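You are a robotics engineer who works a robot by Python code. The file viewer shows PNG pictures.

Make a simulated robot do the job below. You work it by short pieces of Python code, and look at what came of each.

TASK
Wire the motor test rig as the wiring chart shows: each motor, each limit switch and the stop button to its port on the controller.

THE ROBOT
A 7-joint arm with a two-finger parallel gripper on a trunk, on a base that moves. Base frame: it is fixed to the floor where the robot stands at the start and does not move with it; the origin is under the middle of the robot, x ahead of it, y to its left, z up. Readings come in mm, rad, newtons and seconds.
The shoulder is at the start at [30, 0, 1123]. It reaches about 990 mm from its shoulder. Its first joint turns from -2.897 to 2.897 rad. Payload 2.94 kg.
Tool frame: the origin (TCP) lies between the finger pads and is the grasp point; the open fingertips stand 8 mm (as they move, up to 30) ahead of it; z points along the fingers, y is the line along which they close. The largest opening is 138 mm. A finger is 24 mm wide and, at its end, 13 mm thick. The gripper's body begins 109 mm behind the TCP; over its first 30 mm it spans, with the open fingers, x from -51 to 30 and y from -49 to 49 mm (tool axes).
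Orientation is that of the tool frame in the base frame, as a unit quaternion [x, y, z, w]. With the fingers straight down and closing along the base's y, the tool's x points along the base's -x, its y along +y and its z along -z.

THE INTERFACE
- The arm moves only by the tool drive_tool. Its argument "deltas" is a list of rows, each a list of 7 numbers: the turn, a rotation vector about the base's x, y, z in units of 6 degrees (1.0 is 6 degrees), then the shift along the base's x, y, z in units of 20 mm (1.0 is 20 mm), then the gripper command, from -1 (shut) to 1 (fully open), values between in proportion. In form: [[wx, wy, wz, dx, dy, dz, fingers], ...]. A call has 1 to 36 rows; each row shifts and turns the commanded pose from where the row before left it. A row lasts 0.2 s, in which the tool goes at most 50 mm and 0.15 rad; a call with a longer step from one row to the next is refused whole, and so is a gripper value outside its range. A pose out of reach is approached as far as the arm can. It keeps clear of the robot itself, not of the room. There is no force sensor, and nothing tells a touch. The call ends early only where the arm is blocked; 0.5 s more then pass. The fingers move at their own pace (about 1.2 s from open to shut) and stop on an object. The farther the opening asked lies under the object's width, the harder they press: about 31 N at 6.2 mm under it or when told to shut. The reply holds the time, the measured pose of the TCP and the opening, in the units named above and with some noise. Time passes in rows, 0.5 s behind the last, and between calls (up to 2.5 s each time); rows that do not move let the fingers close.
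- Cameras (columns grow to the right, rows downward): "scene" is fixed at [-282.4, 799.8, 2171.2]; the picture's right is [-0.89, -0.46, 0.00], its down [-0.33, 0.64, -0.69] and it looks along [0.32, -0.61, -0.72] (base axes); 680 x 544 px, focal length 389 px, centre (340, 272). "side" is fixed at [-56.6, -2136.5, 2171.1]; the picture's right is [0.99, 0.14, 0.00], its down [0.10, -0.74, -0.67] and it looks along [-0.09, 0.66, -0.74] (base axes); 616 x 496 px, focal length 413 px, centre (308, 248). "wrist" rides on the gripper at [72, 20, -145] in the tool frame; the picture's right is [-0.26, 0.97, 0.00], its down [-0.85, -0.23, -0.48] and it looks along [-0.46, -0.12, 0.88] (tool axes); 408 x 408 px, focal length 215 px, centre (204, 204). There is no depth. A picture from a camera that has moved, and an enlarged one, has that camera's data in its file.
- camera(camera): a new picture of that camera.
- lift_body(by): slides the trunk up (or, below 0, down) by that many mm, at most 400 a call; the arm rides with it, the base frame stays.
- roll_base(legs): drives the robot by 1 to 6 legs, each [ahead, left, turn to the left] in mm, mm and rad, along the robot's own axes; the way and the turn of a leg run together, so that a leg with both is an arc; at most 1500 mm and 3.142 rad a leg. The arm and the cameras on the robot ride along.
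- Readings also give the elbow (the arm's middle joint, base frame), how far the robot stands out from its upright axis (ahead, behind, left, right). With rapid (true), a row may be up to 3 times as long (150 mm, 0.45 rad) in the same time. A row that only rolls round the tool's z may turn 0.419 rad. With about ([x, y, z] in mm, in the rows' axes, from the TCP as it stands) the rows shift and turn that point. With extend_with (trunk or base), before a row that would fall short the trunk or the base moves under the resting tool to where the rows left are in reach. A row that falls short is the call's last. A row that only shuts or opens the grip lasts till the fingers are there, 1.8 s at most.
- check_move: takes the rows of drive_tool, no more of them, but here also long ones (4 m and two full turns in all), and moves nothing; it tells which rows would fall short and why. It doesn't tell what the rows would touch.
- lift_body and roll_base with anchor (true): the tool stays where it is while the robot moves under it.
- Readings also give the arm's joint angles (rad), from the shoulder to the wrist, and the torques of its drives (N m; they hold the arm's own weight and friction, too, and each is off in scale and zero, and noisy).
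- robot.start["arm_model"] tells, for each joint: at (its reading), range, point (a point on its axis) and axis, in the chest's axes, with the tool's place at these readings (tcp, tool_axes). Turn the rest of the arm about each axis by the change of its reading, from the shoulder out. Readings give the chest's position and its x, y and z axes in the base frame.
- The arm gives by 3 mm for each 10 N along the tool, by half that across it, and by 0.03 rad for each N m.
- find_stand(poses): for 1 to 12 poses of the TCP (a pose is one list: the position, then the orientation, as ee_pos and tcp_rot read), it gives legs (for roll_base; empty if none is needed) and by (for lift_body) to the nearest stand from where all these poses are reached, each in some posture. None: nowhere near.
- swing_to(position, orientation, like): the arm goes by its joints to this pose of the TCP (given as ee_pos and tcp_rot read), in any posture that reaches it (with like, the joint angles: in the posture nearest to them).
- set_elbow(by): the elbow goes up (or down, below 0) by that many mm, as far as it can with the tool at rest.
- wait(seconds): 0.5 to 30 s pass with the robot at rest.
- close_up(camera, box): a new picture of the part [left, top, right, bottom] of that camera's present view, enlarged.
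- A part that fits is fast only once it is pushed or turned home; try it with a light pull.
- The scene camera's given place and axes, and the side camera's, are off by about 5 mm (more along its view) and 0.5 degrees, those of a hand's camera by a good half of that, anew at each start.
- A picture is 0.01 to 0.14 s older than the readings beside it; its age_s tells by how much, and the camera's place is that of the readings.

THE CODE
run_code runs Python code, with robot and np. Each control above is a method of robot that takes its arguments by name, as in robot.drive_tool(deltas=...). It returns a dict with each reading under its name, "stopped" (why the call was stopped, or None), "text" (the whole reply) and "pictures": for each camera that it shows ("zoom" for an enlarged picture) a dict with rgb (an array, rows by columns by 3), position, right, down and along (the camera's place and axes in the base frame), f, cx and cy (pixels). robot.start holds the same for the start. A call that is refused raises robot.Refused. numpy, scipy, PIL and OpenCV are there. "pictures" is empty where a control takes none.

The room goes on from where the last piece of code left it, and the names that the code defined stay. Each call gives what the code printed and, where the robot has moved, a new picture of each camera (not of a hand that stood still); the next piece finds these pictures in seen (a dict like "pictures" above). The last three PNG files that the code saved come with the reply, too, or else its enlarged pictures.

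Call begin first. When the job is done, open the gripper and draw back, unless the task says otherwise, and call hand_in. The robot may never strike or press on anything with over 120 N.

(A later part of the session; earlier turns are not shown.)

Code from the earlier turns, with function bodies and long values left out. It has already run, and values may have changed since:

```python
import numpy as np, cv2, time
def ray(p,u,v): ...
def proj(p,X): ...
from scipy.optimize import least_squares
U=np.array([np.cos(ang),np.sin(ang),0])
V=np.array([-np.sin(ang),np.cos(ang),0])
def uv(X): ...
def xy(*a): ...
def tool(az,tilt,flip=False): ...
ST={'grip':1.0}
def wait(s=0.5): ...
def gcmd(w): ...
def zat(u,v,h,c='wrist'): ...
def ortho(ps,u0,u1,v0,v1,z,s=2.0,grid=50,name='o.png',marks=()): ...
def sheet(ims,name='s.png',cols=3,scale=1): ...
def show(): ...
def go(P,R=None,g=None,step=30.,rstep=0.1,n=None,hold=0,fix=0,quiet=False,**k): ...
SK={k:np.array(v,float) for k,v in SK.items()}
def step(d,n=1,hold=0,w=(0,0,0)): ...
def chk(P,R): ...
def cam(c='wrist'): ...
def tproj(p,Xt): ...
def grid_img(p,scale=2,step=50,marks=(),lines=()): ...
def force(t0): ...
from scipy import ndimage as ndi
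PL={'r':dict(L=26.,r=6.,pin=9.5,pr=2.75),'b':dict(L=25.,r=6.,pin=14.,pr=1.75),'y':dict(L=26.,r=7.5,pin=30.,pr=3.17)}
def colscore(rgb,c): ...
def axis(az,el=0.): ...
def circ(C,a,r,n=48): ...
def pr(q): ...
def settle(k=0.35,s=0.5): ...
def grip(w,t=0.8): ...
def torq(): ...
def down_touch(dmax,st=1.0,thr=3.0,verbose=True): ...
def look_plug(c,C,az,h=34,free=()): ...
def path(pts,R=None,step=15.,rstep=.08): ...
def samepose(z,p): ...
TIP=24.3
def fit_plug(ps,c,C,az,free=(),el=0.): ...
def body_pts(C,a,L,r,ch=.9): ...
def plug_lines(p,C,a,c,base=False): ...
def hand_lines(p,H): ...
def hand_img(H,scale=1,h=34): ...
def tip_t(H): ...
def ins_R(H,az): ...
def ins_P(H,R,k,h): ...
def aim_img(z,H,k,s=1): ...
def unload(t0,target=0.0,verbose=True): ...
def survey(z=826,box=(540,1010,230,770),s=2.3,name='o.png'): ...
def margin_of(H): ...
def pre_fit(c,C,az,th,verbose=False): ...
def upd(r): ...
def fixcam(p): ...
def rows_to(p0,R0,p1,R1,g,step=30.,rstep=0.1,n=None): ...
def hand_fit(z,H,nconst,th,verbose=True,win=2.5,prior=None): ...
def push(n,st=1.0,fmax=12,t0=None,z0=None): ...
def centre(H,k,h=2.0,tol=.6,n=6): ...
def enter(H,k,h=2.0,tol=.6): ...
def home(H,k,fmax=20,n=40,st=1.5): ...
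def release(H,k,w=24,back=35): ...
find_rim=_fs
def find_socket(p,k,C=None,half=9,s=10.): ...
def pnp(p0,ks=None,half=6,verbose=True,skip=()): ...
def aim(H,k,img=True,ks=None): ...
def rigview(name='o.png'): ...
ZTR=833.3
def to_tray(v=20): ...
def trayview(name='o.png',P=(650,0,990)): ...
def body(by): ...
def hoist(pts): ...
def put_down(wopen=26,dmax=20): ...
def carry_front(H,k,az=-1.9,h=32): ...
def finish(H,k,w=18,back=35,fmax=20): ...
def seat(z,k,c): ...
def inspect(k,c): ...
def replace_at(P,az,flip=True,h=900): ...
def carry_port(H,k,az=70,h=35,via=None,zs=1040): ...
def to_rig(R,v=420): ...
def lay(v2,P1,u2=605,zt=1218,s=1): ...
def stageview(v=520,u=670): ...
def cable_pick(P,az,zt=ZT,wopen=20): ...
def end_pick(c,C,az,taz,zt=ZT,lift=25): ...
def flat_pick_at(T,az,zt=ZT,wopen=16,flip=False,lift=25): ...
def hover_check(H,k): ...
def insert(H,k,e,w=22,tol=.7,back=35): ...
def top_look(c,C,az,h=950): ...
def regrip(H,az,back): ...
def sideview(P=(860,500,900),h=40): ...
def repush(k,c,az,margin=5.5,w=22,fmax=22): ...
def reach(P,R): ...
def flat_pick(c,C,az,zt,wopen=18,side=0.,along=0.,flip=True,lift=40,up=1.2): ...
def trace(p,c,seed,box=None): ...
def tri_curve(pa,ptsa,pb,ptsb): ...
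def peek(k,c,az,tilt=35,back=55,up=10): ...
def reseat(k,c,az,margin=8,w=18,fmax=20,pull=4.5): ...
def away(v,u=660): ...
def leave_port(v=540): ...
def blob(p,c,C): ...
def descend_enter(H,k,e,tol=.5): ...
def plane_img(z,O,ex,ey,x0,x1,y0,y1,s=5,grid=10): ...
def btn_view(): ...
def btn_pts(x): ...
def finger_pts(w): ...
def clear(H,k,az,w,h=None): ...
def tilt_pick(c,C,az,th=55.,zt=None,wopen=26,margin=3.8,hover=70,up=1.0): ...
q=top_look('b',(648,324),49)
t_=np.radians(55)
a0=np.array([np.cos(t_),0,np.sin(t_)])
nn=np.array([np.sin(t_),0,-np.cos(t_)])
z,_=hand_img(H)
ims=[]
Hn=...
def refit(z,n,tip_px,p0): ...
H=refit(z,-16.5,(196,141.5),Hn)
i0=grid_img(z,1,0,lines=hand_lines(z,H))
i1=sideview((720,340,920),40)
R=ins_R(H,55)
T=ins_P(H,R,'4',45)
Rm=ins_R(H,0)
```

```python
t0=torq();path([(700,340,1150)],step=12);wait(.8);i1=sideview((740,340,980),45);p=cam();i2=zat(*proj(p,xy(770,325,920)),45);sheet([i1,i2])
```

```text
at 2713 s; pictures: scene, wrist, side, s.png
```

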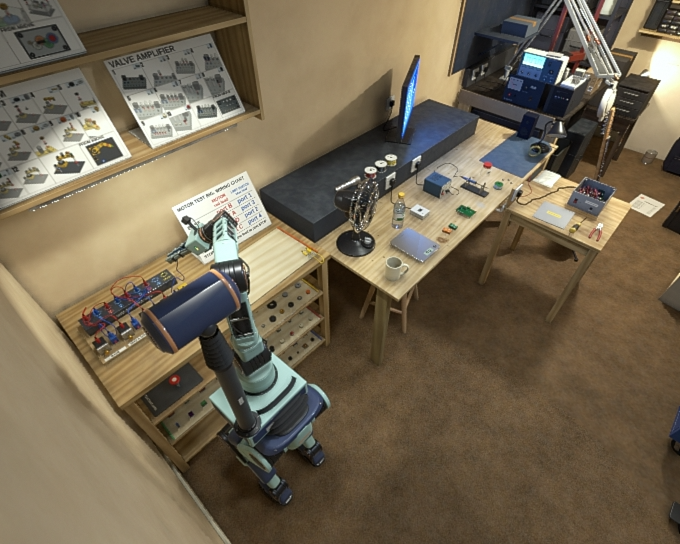

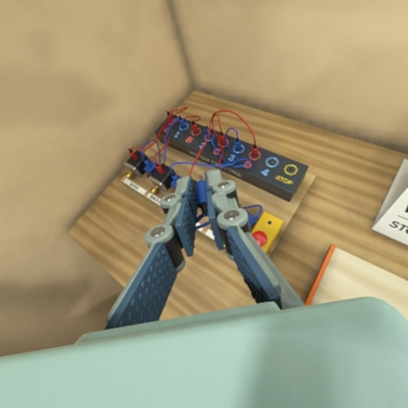

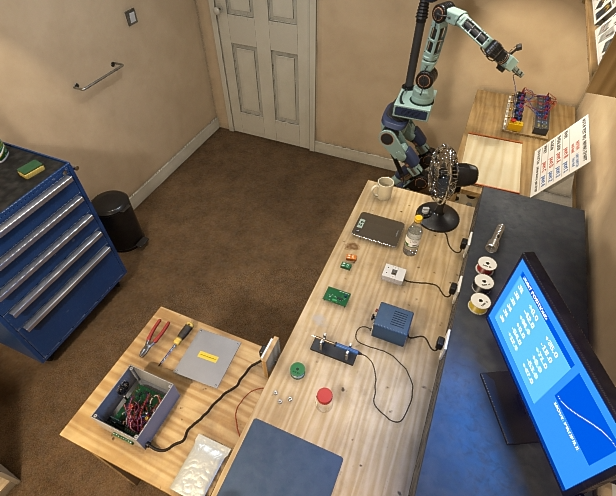

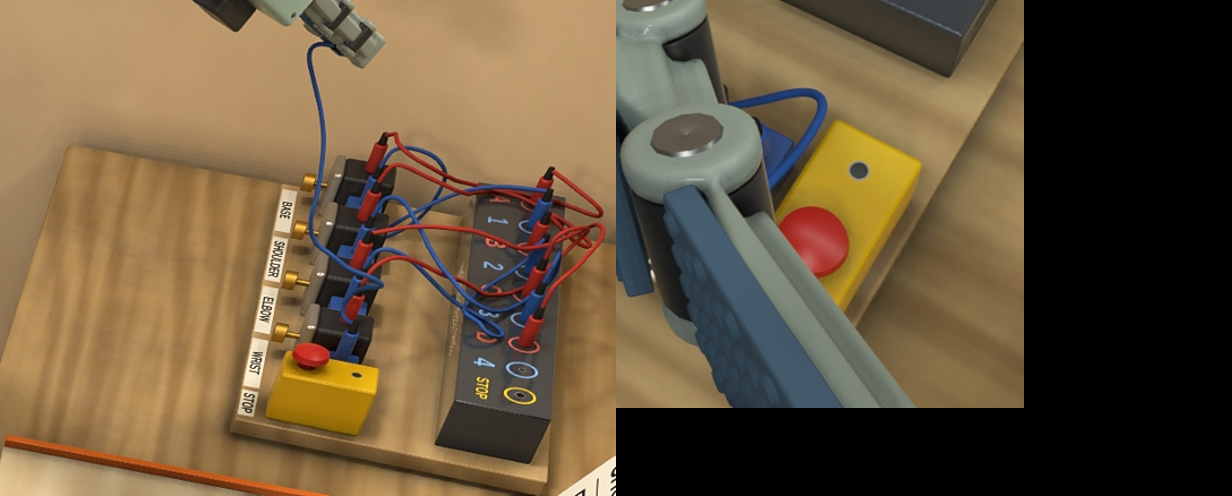

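```python
go((750,440,1130),Rm,step=15,rstep=.08,quiet=True)
print(chk(T,R)['text'][:300])
path([((850,480,1110),R),(T[0]-10,T[1]+60,1050),T+[0,10,25],T],step=12)
e=hover_check(H,'4')
```

```text
every row is in reach
t 2727.3 uv [928.25 370.17 972.71] tilt 18.1 az 54.7 w 11.7 q [ 0.14  0.92  0.02  0.7   0.27  1.38 -1.12] elb [ 533.71  346.26 1214.7 ] chest [ 197.96  388.14 1022.4 ]
 tip-socket [ 0.97 -0.91 44.16] lean [-0. -0.] n 3 rms 0.01
 hand C [-5.9  -0.25 20.34] pitch -16.0 res [-0.  0.  0.] edge [6.1 4.4 3.9] wt [1. 1. 0.]
at 2727 s; pictures: scene, wrist, side, s.png
```

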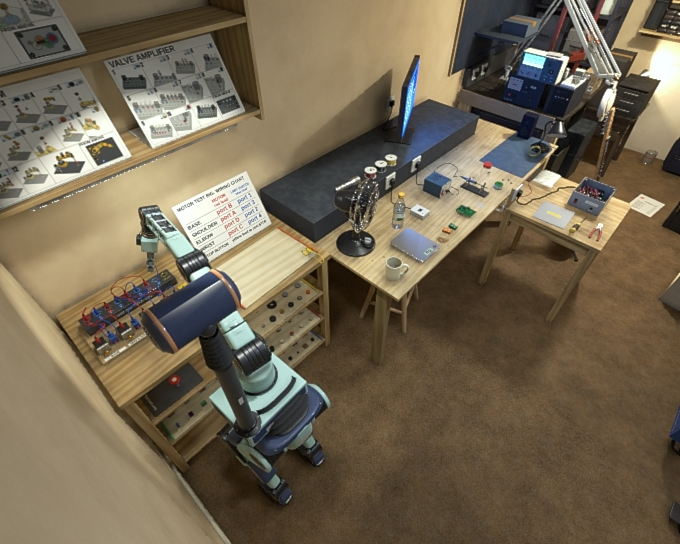

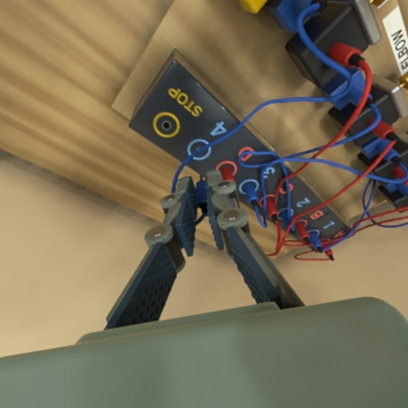

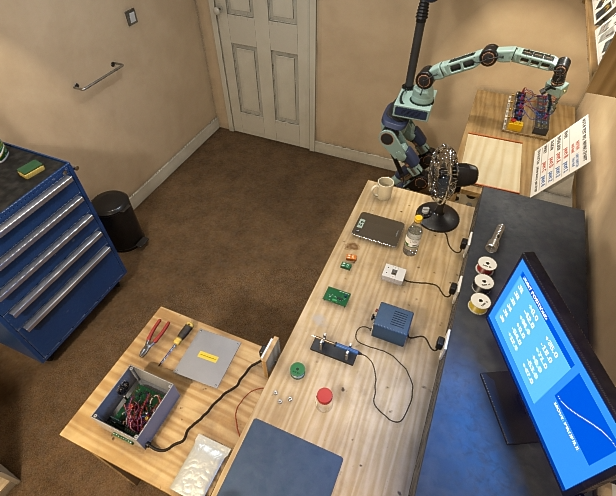

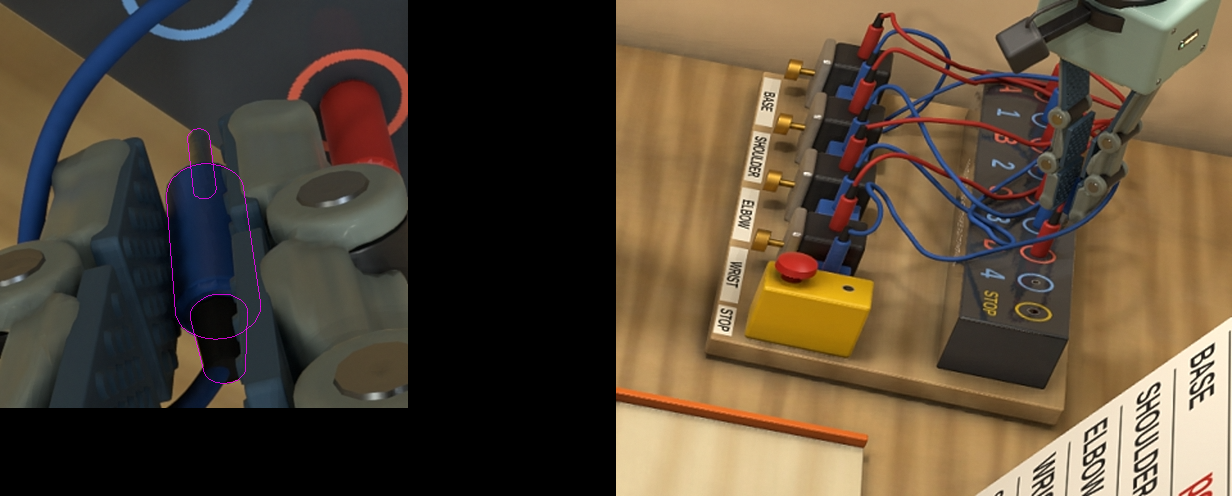

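```python
step(-e+[2,8,8],n=6);wait(1.);e,a,z=aim(H,'4');sheet([aim_img(z,H,'4'),zat(195,160,70),sideview((900,380,900),22)],cols=2)
```

```text
tip-socket [2.55 6.66 8.35] lean [-0.   0.1] n 3 rms 0.01
at 2730 s; pictures: scene, wrist, side, s.png
```

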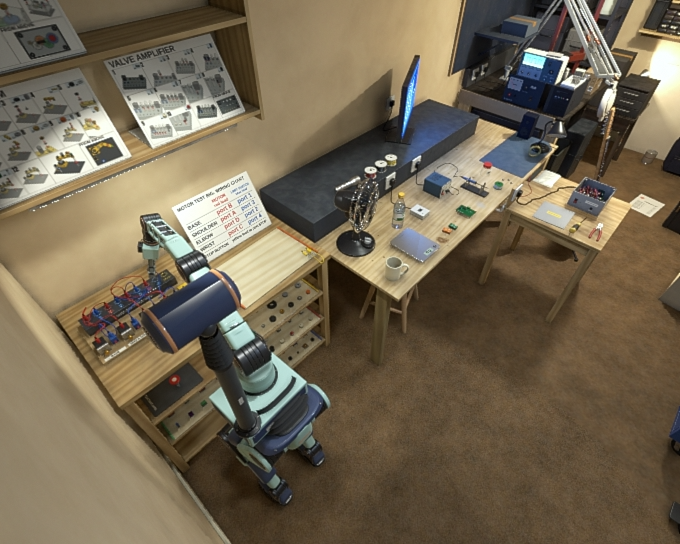

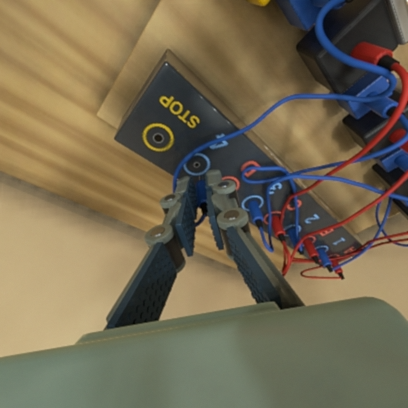

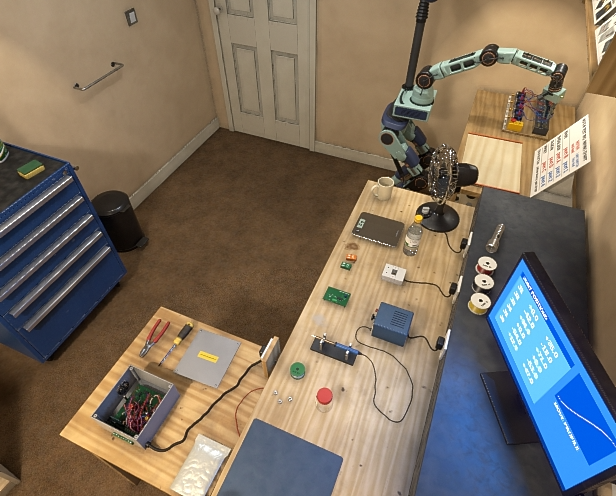

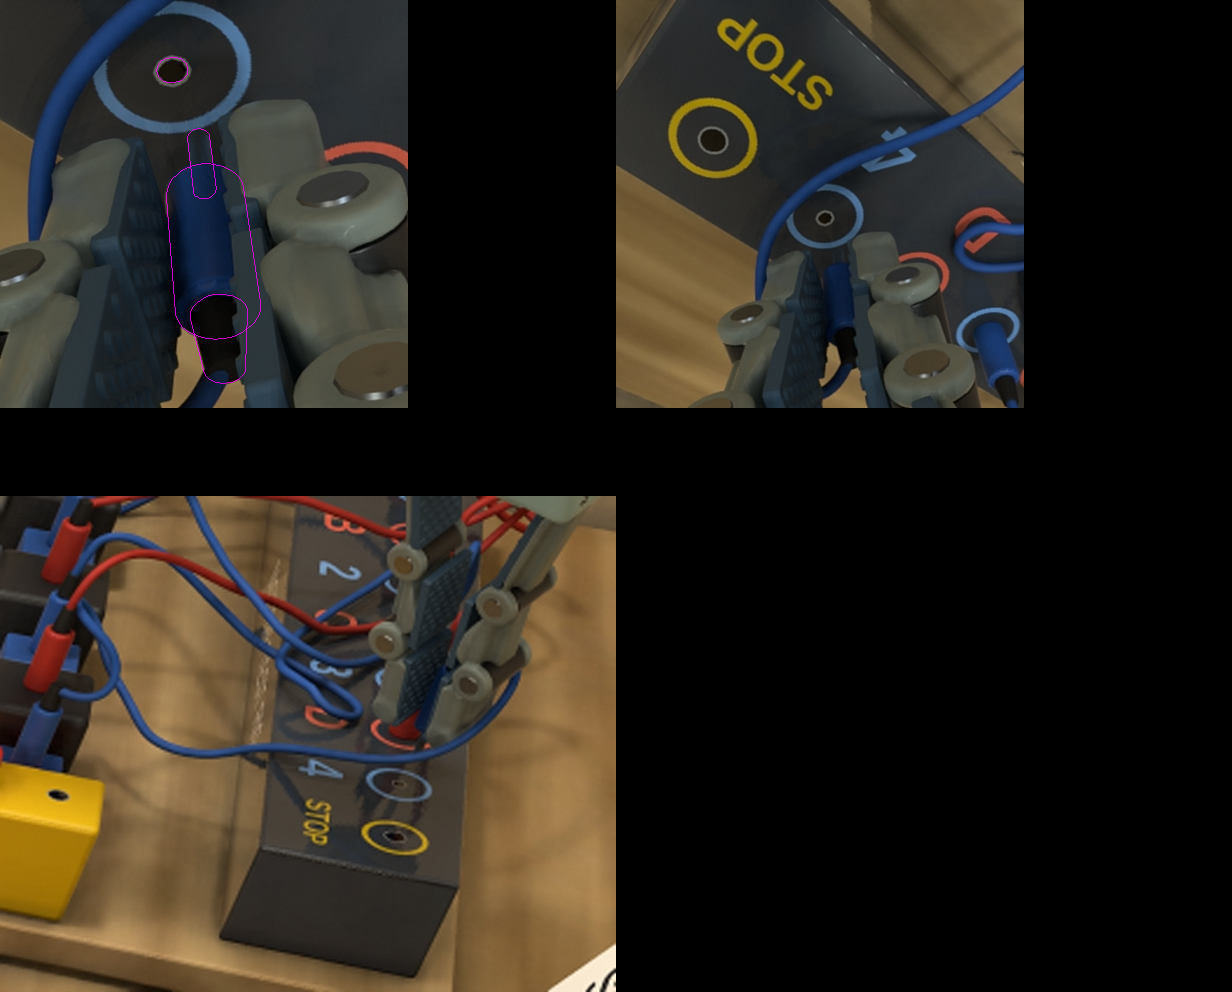

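```python
step((0,0,-4.5),n=2);wait(.6);t0=torq()
for i in range(9):
    step((0,0,-1));wait(.5);f=force(t0)
    if f[2]<-2.8: break
print(f);e,a,z=aim(H,'4');sheet([aim_img(z,H,'4'),z]);step((0,0,5),n=2);wait(.6)
```

```text
[-0.48  0.05 -5.46]
 tip-socket [ 1.69  8.09 -1.43] lean [0.2 0. ] n 1 rms 0.00
at 2739 s; pictures: scene, wrist, side, s.png
```

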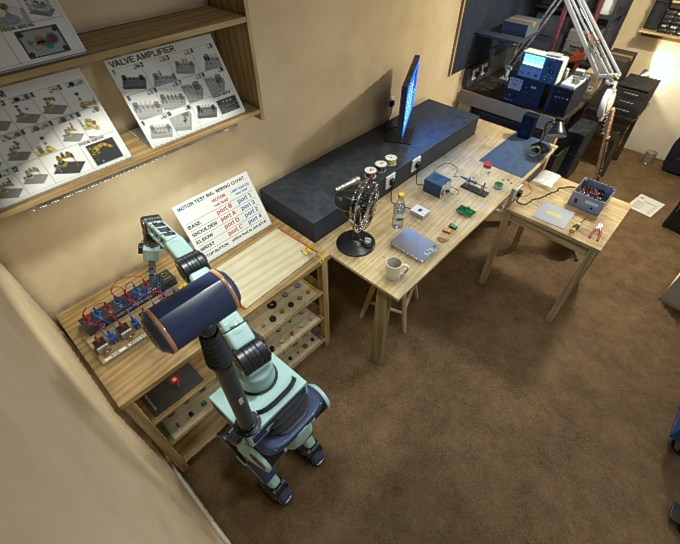

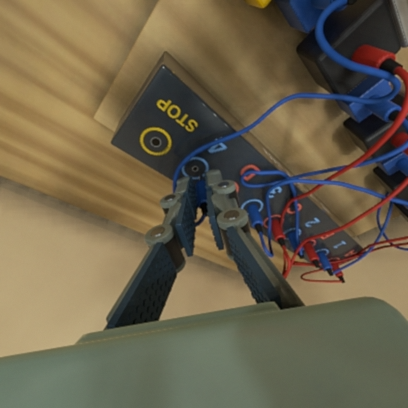

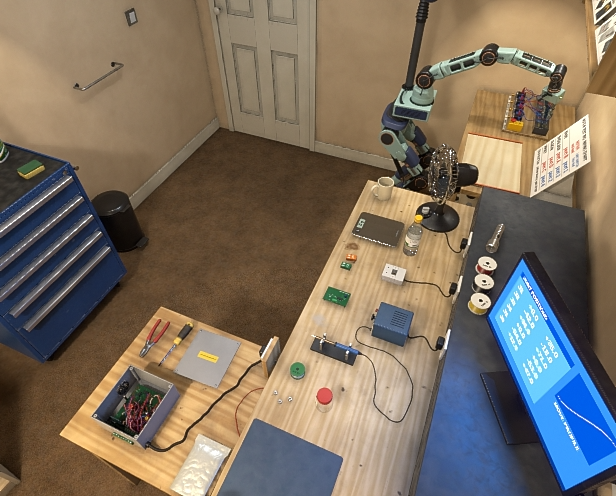

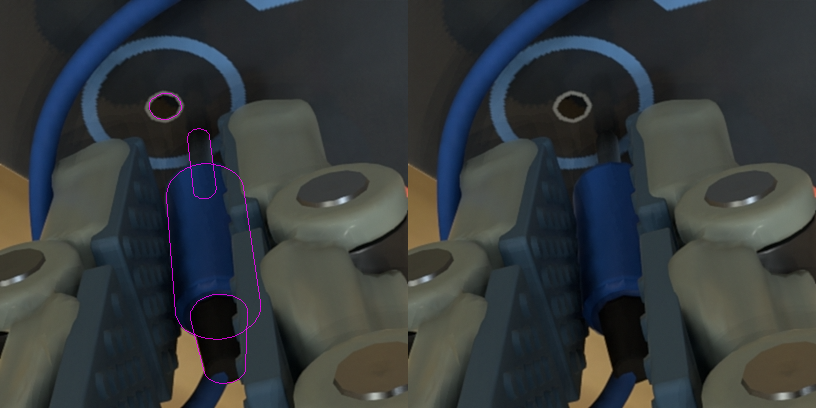

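```python
t0=torq()
for i in range(9):
    step((0,0,-1));wait(.5);f=force(t0)
    if f[2]<-2.5: break
p=cam();tip=uv(p['tcp']+p['Rt']@tip_t(H));print(f,'raw tip-socket',tip-SK['4'])
ct=(p['position']-p['tcp'])@p['Rt'];rt=tip_t(H)-ct;rt/=np.linalg.norm(rt);dz=uv(p['Rt']@rt)[2]
k_=(SK['4'][2]-tip[2])/dz;print('along-ray correction',k_)
H=dict(H);H['C']=H['C']+rt*k_;H['C'][1]=-.25;H['n']=float(H['C']@nn);print(margin_of(H),H['n'])
def aim_raw(H,k):
    p=cam();z=zat(*proj(p,xy(SK[k])),34);P,nrm,s_,im=find_rim(z,k,half=5);tip=uv(z['tcp']+z['Rt']@tip_t(H));e=tip-P
    print(' raw tip-hole',e,'score %.2f'%s_,'hole',P-SK[k]);return e,s_
step((0,0,5),n=2);wait(.6)
for i in range(7):
    e,s_=aim_raw(H,'4')
    if s_<.6 or (np.hypot(*e[:2])<.5 and e[2]<3.5): break
    step([-e[0]*.7,-e[1]*.7,(2.2-e[2])*.7]);wait(.6)
e2,a,z=aim(H,'4');sheet([aim_img(z,H,'4'),z])
```

```text
[-0.71  0.05 -3.89] raw tip-socket [ 2.04  8.03 -0.29]
along-ray correction -0.3761105964448261
3.323705262532993 -16.19442701753549
 raw tip-hole [1.42 8.13 2.01] score 0.85 hole [1.55 0.47 0.  ]
 raw tip-hole [-0.26  1.46  1.93] score 0.78 hole [1.03 0.58 0.  ]
 raw tip-hole [-0.07  0.39  1.45] score 0.70 hole [0.47 0.74 0.  ]
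 tip-socket [0.16 0.49 1.12] lean [-0.  -0.1] n 1 rms 0.00
at 2748 s; pictures: scene, wrist, side, s.png
```

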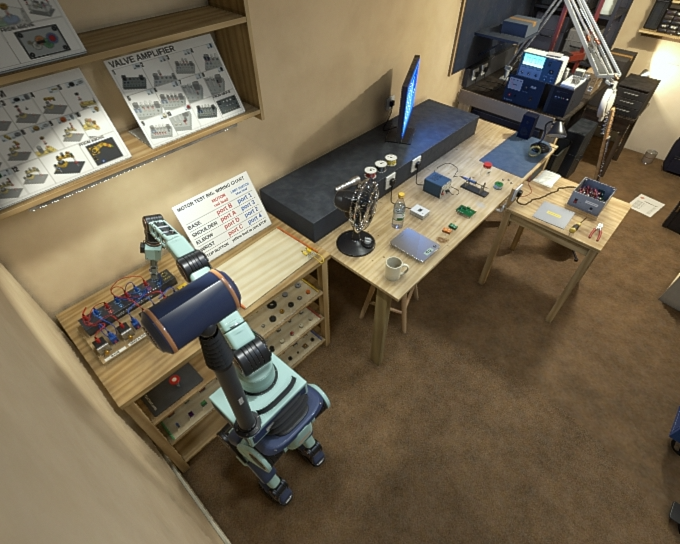

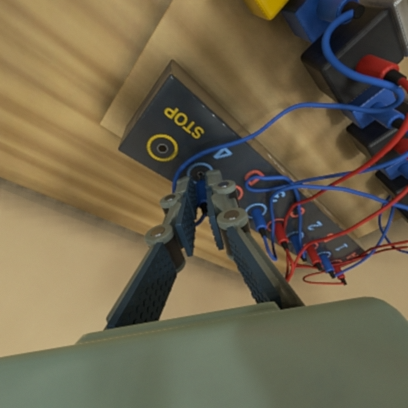

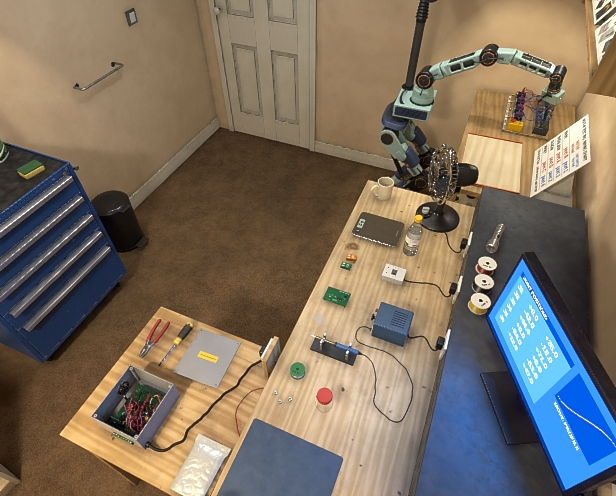

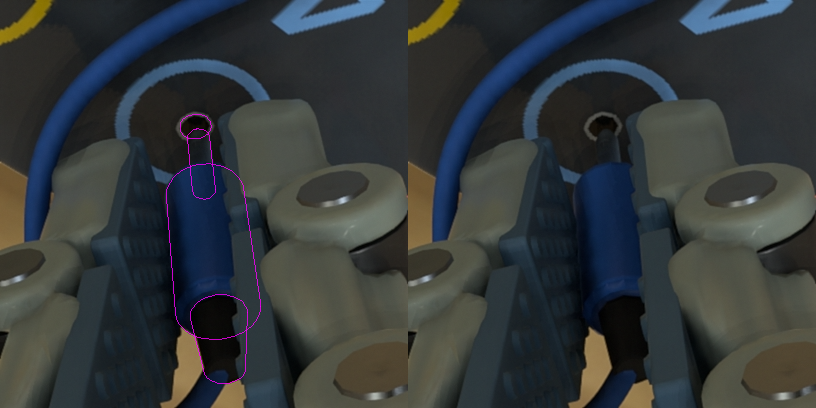

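```python
step((-.1,-.4,0));t0,z0,f=push(9,fmax=5.5);ST['t0']=t0;ST['z0']=z0
e,a,z=aim(H,'4');sheet([aim_img(z,H,'4'),z],'s0.png')
if e[2]<-2.8:
    ok=finish(H,'4',w=18,back=45);print(ok)
```

```text
down/force 1.5/0.4 1.6/-0.1 1.6/0.2 3.3/-0.0 3.9/0.0 4.9/0.6 5.4/1.6 6.6/3.0 7.0/3.4 F [-1.56 -0.57 -3.41]
 tip-socket [ 0.4   0.18 -4.72] lean [0.1 0. ] n 1 rms 0.00
  down/force 10.0/2.9 9.3/3.3 9.8/4.7 10.9/6.3 11.5/8.0 11.9/9.0 11.6/10.4 12.0/11.3 16.2/8.8 15.1/10.5 15.2/13.8 15.2/14.9 15.2/17.6 15.3/19.0 15.3/21.6 F [  0.25  -1.3  -21.6 ]
 tip-socket [  0.32   0.1  -14.11] lean [0.9 0.4] n 2 rms 0.00
  F [0.81 2.75 3.5 ] meas [927.14 372.57 913.5 ]
 tip-socket [  0.27   0.1  -14.26] lean [-0.2 -0.3] n 2 rms 0.00
 seat gap (edge strength) 4 [(0.71, 5.3), (1.02, 5.6)] n 0 rms 0.00
True
at 2779 s; pictures: scene, wrist, side, s0.png, s.png
```

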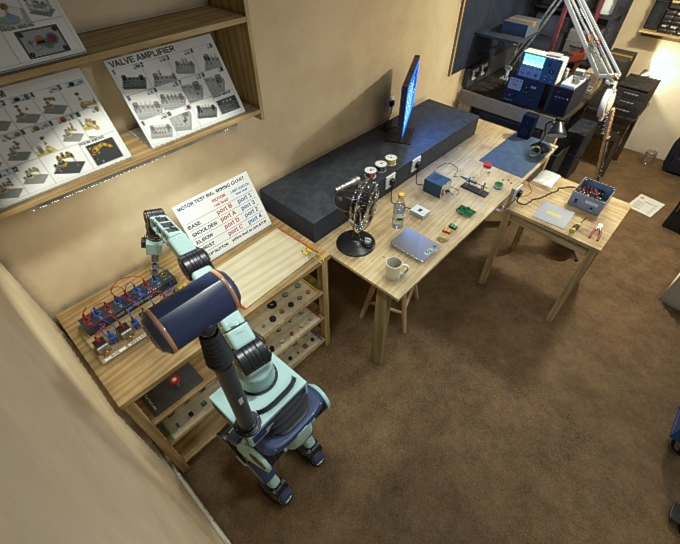

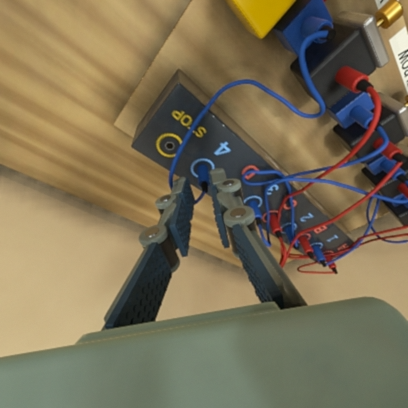

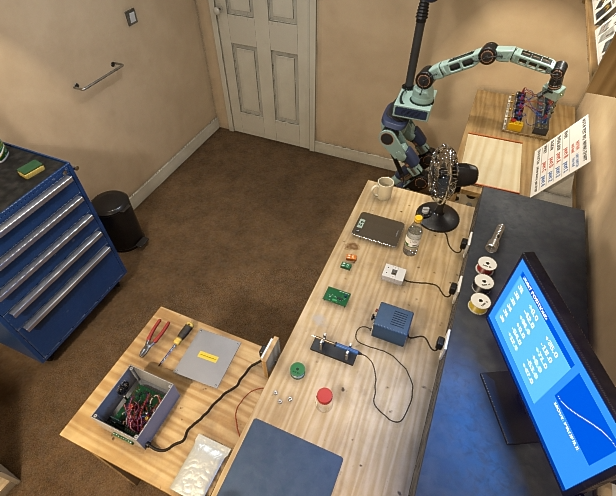

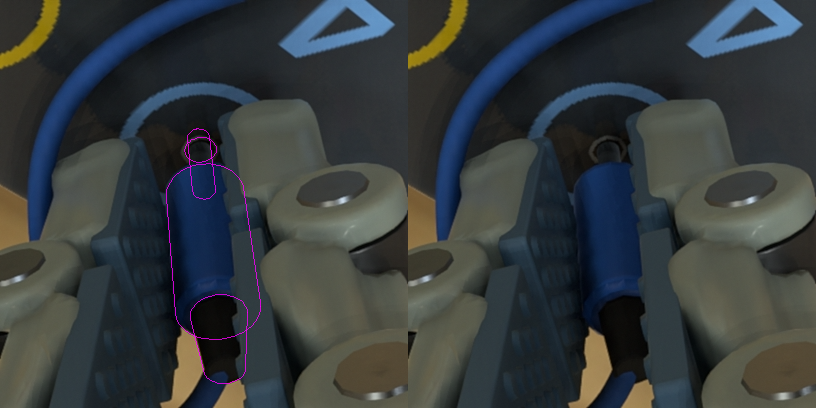

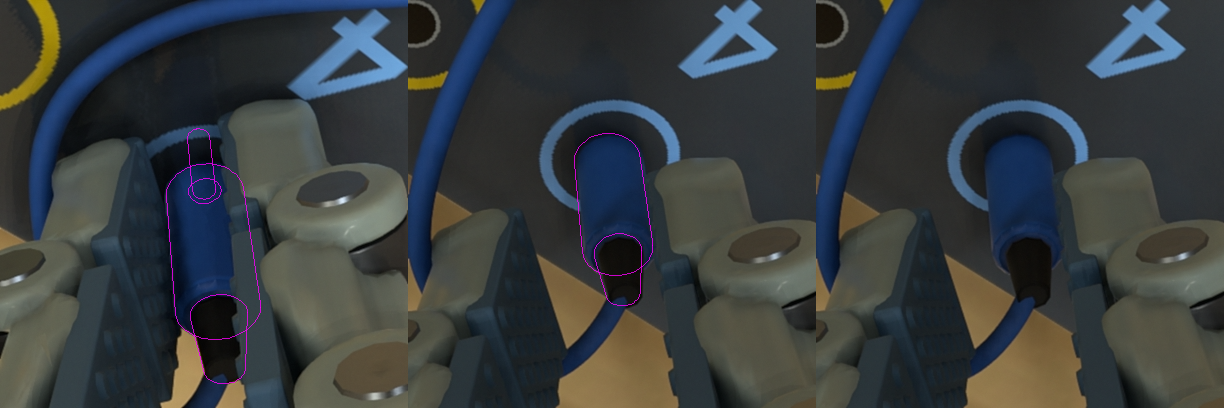

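```python
p=leave_port(400);pw=pnp(cam());ortho([pw]+[samepose(zat(u,v,68),pw) for u in (136,272) for v in (136,250)],730,1020,270,520,885,3.6,name='o.png');ps=sideview((870,370,900),24);sheet([ps])
```

```text
pnp [('3', 0.74), ('D', 0.83), ('4', 0.8), ('STOP', 0.76)] dtcp [-0.83 -0.11  0.68] rms 0.009
at 2786 s; pictures: scene, wrist, side, o.png, s.png
```

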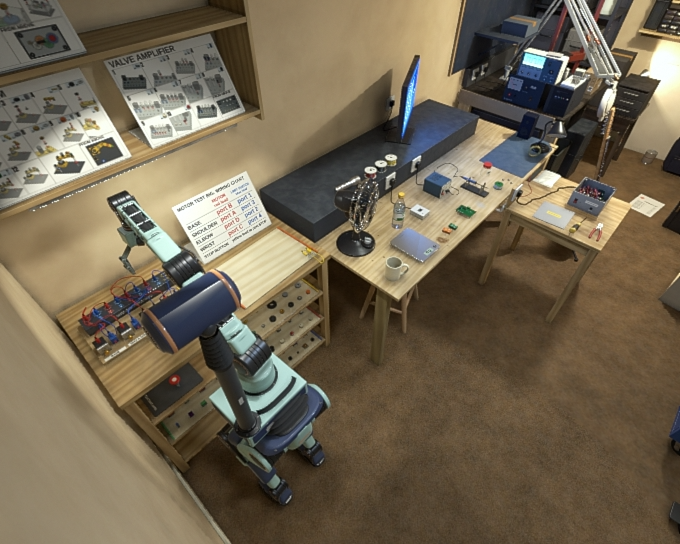

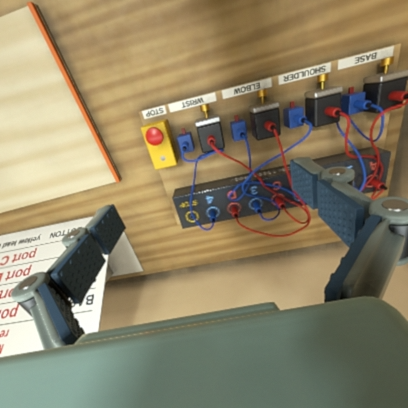

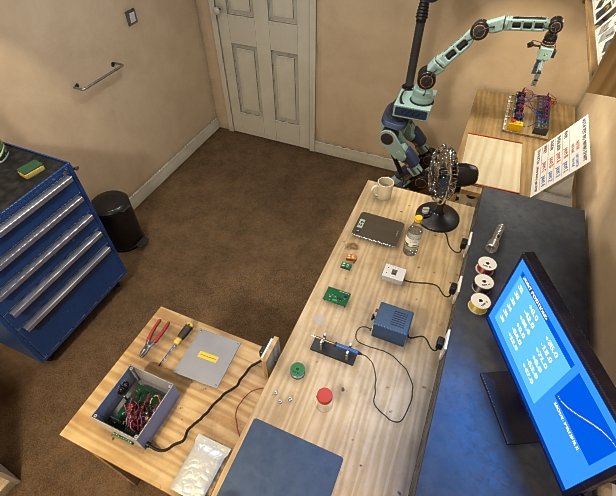

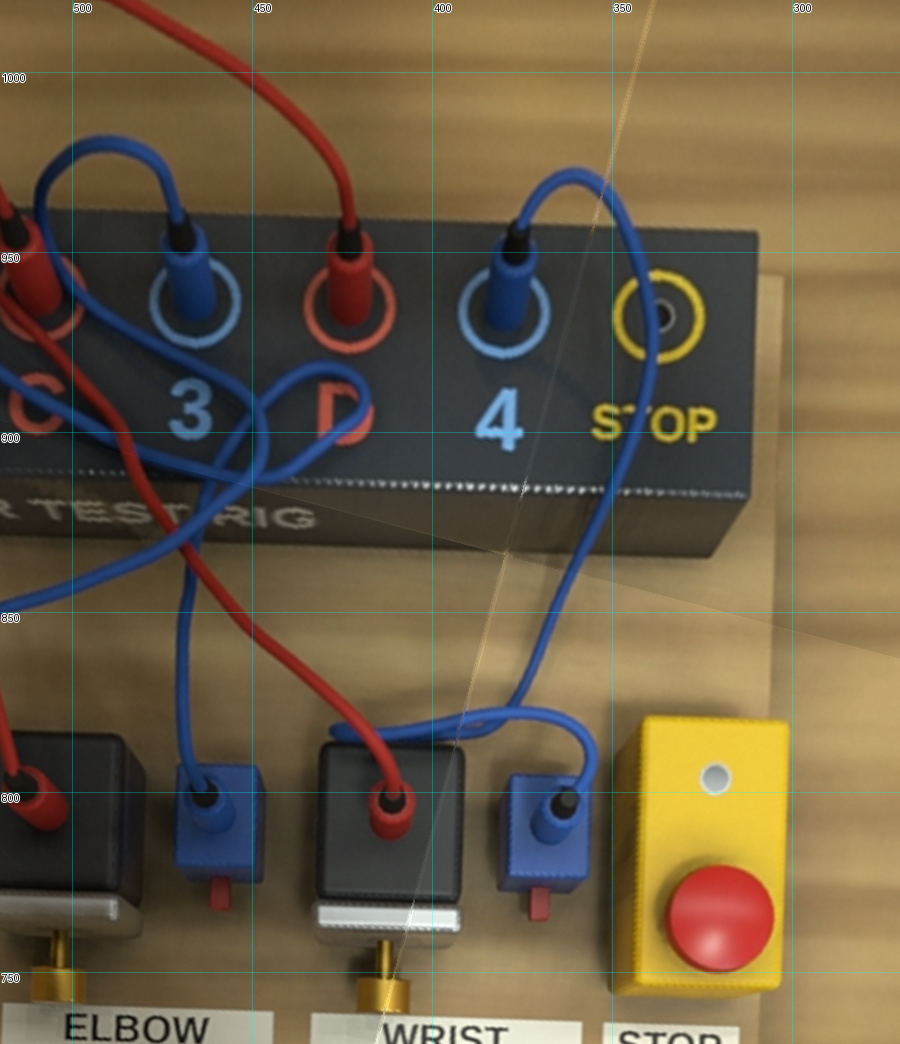

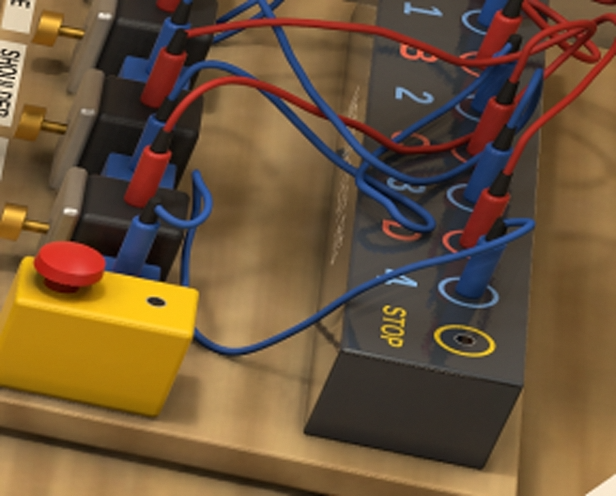

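```python
go((860,330,1080),tool(40,15),step=15,quiet=True);settle(s=.8);pw2=pnp(cam());z2=samepose(zat(*proj(pw2,xy(920,345,910)),50),pw2)
def onplane(p,P): return proj(p,xy(P))
# points picked on the strand in the top view (z=885 plane), as rays of the first picture
pts=[(965,349),(950,343),(932,338.6),(915,339.5),(900,344),(880,352)]
m=ndi.gaussian_filter(colscore(z2['rgb'],'b'),2);out=[]
for P in pts:
    o,d=ray(pw,*onplane(pw,(P[0],P[1],885)));zs=np.arange(880,945,.25);X=o+np.outer((zs-o[2])/d[2],d);px=proj(z2,X);sc_=ndi.map_coordinates(m,(px-.5).T[::-1],order=1)
    j=np.argmax(ndi.gaussian_filter1d(sc_,6));out.append(X[j]);print(uv(X[j]).round(1),round(sc_[j],2))
sheet([grid_img(z2,2,0,marks=proj(z2,np.array(out)))])
```

```text
pnp [('3', 0.79), ('D', 0.8), ('4', 0.79), ('STOP', 0.95), ('stop', 0.78)] dtcp [-1.19 -0.58 -0.16] rms 0.006
[935.6 357.3 929.2] 0.93
[926.4 350.7 922.8] 0.97
[913.1 345.6 917.8] 0.98
[901.3 345.  910.8] 0.98
[892.3 347.2 900.8] 0.93
[880.3 351.9 884.2] 0.94
at 2789 s; pictures: scene, wrist, side, s.png
```

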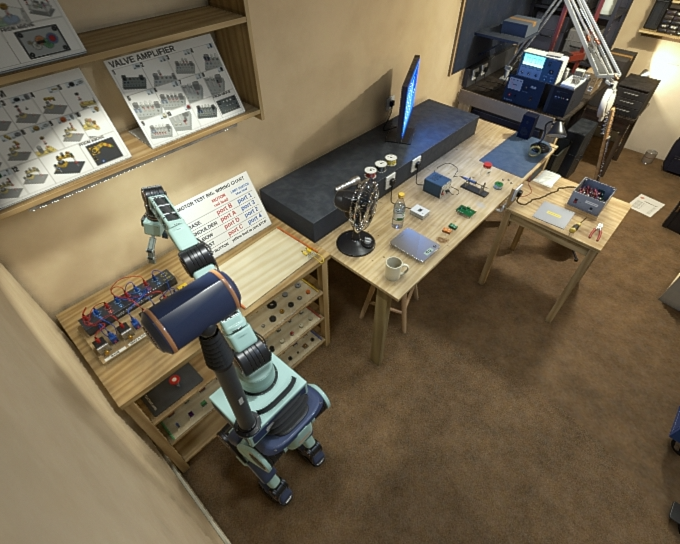

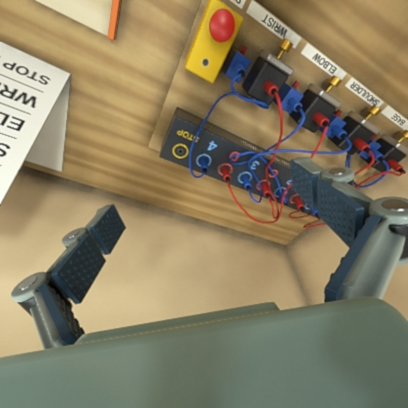

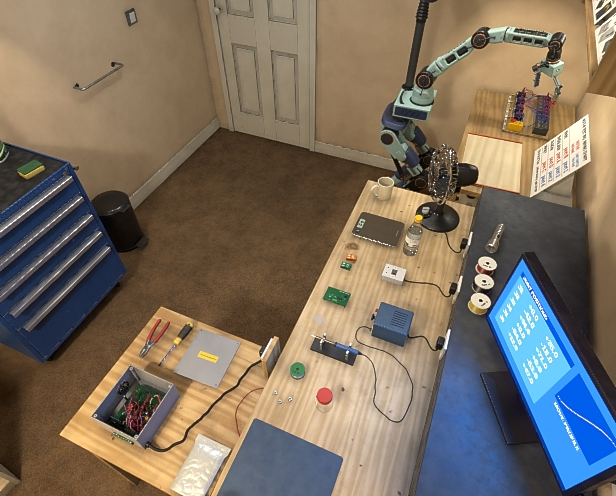

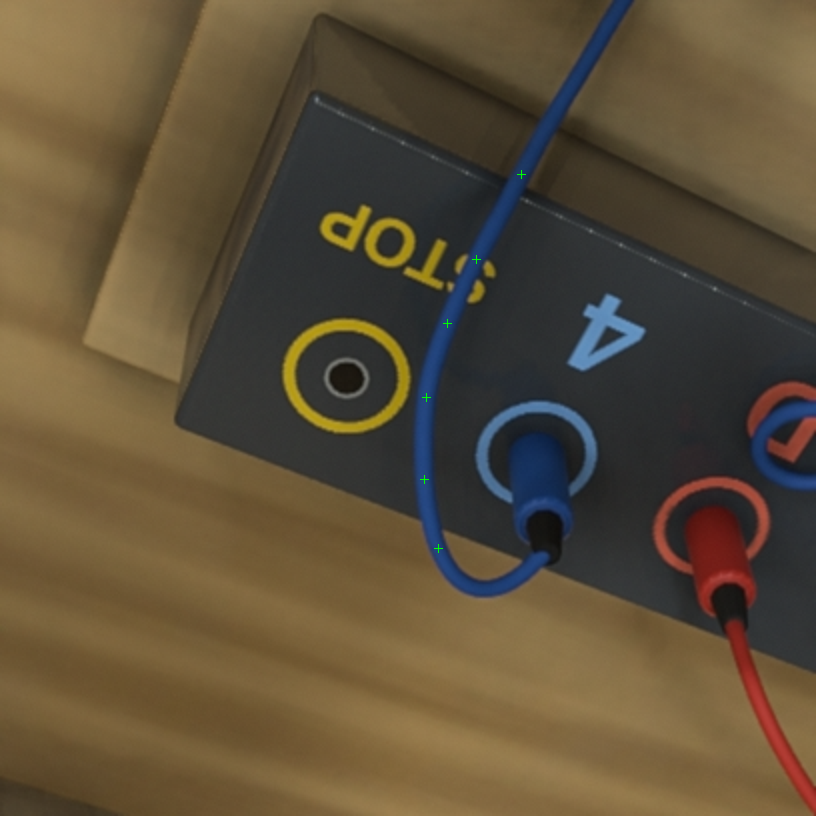

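```python
go((760,360,1080),tool(0,0),step=20,quiet=True);to_tray(0)
PL['y'].update(L=26.,r=7.,pin=29.5,pr=3.15)
YV=[]
for P,R in (((600,-205,925),tool(0,0)),((585,-190,925),tool(-70,0))):
    go((P[0],P[1],P[2]+50),R,g=gcmd(60),quiet=True);go(P,quiet=True);settle(.6,1.);p=cam();YV.append(zat(*proj(p,xy(578,-213,840.4)),40))
q=fit_plug(YV,'y',[586,-213,840.4],180,free=('L','r'));pr(q)
sheet([grid_img(z,1,0,lines=plug_lines(z,q['C'],q['a'],'y')) for z in YV]+[np.repeat((colscore(YV[0]['rgb'],'y')*255).astype(np.uint8)[...,None],3,2)]+YV);show()
```

```text
stand drift [0. 0. 0.]
t 2798.5 uv [ 639.8    -6.11 1059.5 ] tilt 0.1 az 97.1 w 138.1 q [-0.2   0.09 -0.23  1.72  0.02  1.34 -0.03] elb [ 290.37   -1.04 1377.6 ] chest [ 196.66   -6.98 1021.2 ]
{'u': 585.98, 'v': -213.26, 'z': 840.4, 'az': 180.49, 'el': 0.0, 'L': 25.56, 'r': 6.59, 'rms': 0.24}
t 2807.7 uv [ 585.16 -189.74  921.5 ] tilt 0.1 az 61.7 w 60.6 q [ 0.    0.2  -0.54  2.01  0.13  0.96  0.63] elb [ 328.54  -24.27 1368.7 ] chest [ 196.66   -6.98 1021.2 ]
at 2808 s; pictures: scene, wrist, side, s.png
```

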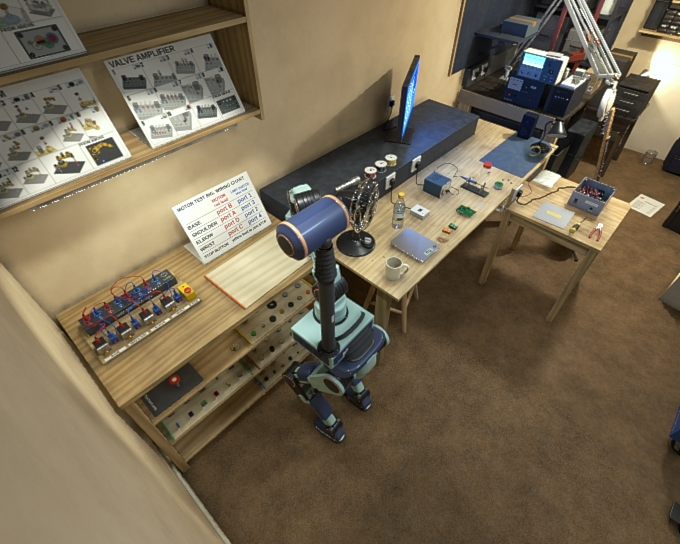

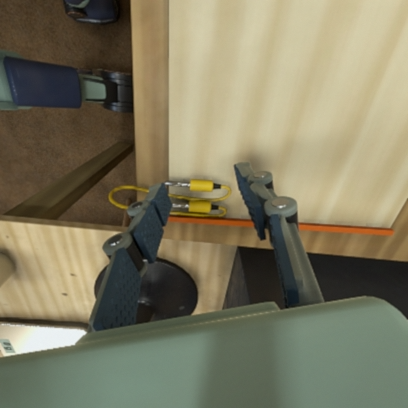

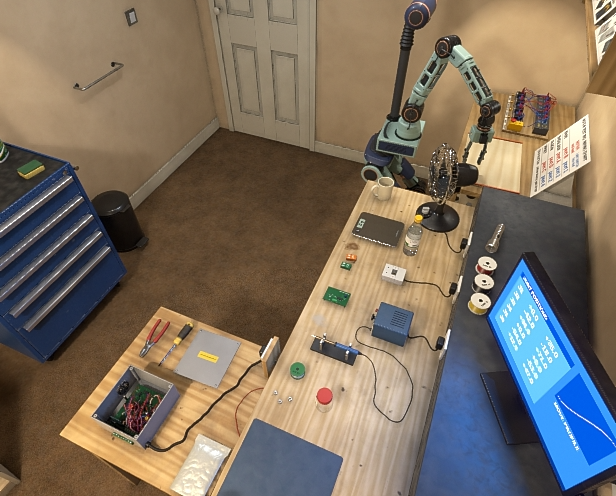

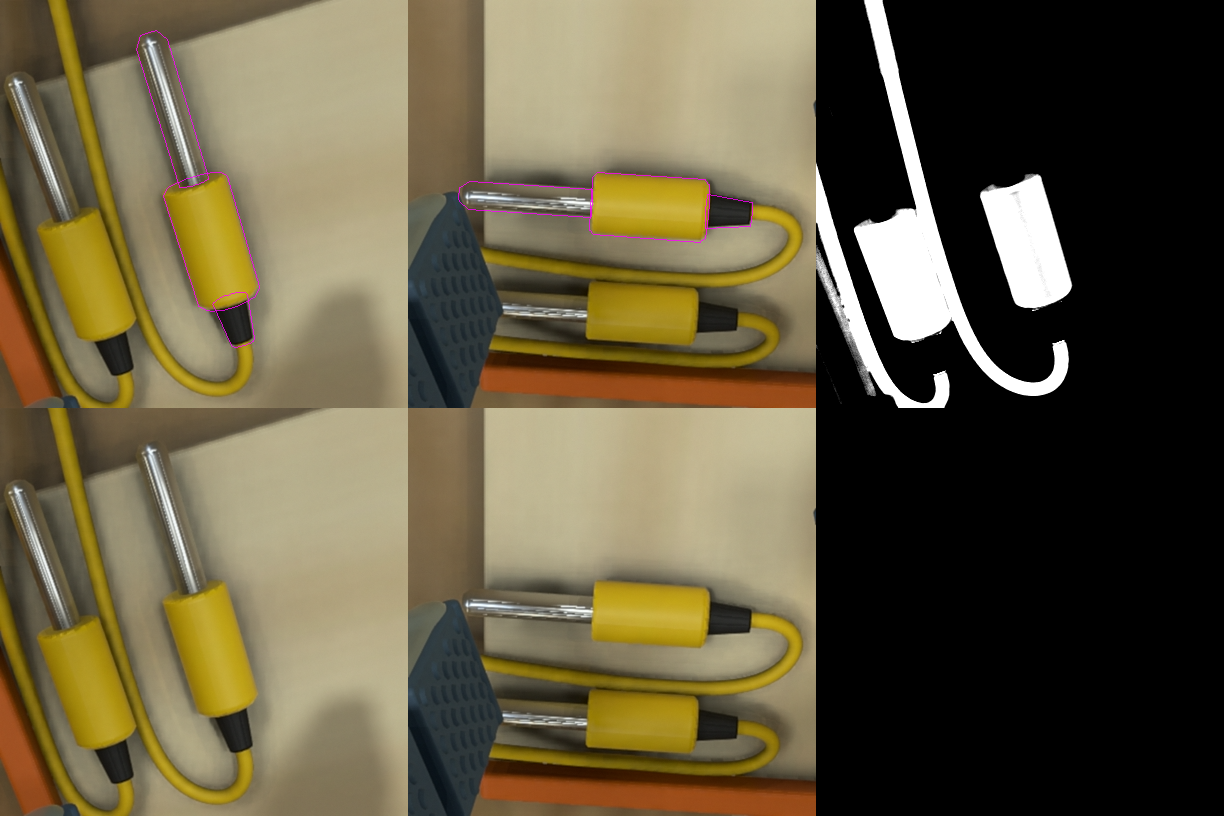

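```python
step((-15,0,0));grip(100,.8);settle();p=cam();z=zat(*proj(p,xy(578,-213,840.2)),40)
a=plane_img(z,xy(586,-213.3,840.2),U,-V,-50,30,-12,24,s=14,grid=5);a.save('s.png')
```

```text
at 2810 s; pictures: scene, wrist, side, s.png
```

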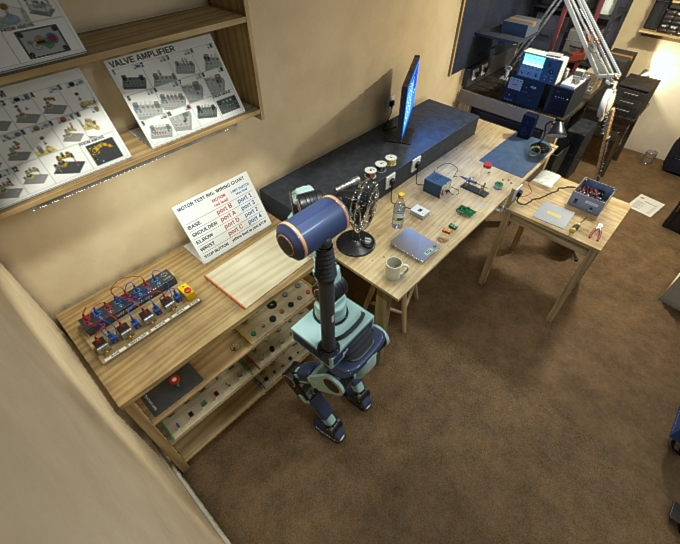

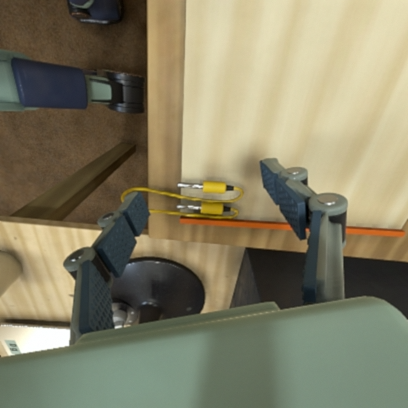

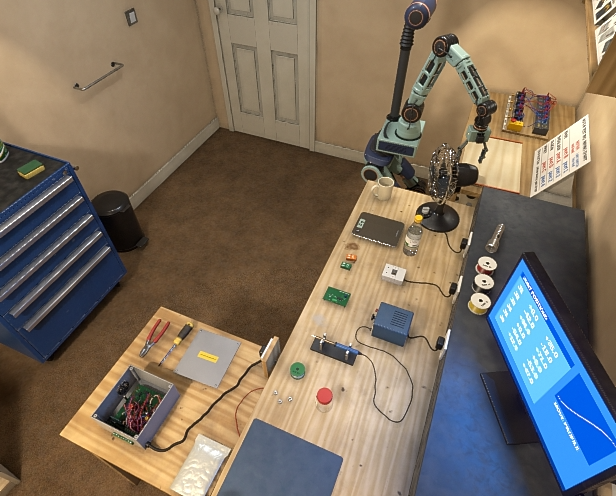

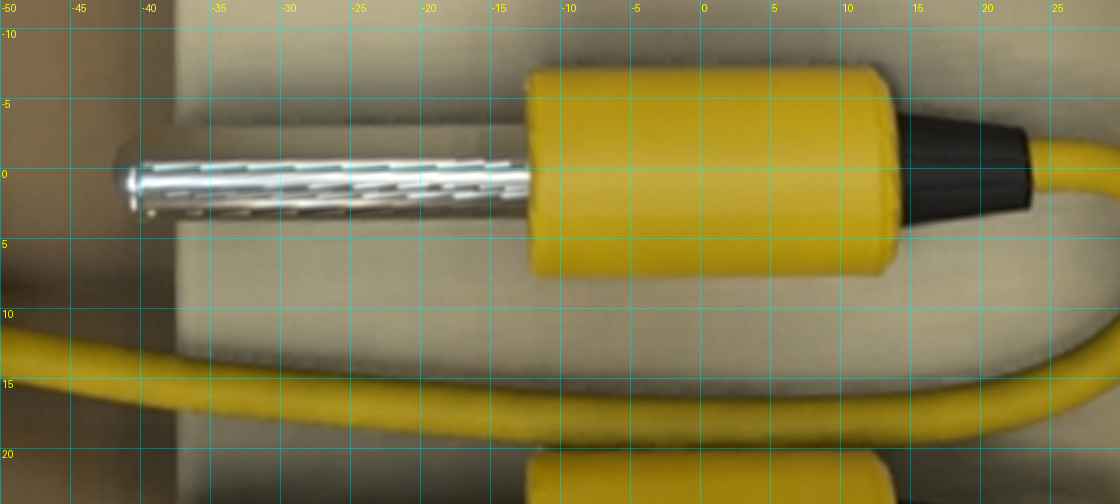

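```python
PL['y'].update(L=26.,r=6.8,pin=29.7,pr=3.1)
zc=ZTR+TIP;R=tool(180,0,True)
go((562,-213,zc+60),R,g=gcmd(40),quiet=True);settle(.6,1.)
q=look_plug('y',[586,-213,840.3],180,40);pr(q);T=q['C']+q['a']*26.2+axis(q['az']-90)*.8
go((T[0],T[1],zc+20),g=gcmd(10),step=10,quiet=True);settle(.6,1.);p=cam();tcp=uv(p['tcp']);ims=[zat(200,190,51)]
step([T[0]-tcp[0],T[1]-tcp[1],0]);t0=torq();step([0,0,zc+7-tcp[2]],n=3);wait(.5);f=force(t0);hit=True
if f[2]>-3: hit,f=down_touch(12,1.25,thr=3.5,verbose=False)
print(hit,uv(ST['p']),T,zc);step((0,0,1));wait(.5);ims.append(zat(200,190,51))
if uv(ST['p'])[2]<zc+5:
    w=grip(0,1.);print(w);step((0,0,1.5));z1=uv(ST['pc'])[2]
    path([(575,-185,z1),((600,-150,z1),tool(160,0,True))],step=6);wait(.5);print(ST['r']['gripper_width']);ims.append(zat(200,190,51))
    grip(16,.7);step((0,0,80),n=5);go((630,-170,960),tool(0,0),g=1.,quiet=True);settle();p=survey(838,(460,760,-320,-60),3.4,'o.png')
sheet(ims)
```

```text
{'u': 586.28, 'v': -214.21, 'z': 840.3, 'az': 180.24, 'el': 0.0, 'L': 26.0, 'r': 6.8, 'rms': 0.34}
True [ 560.39 -212.03  858.  ] [ 560.07 -213.52  840.3 ] 857.5999999999999
5.9
5.9
at 2838 s; pictures: scene, wrist, side, o.png, s.png
```

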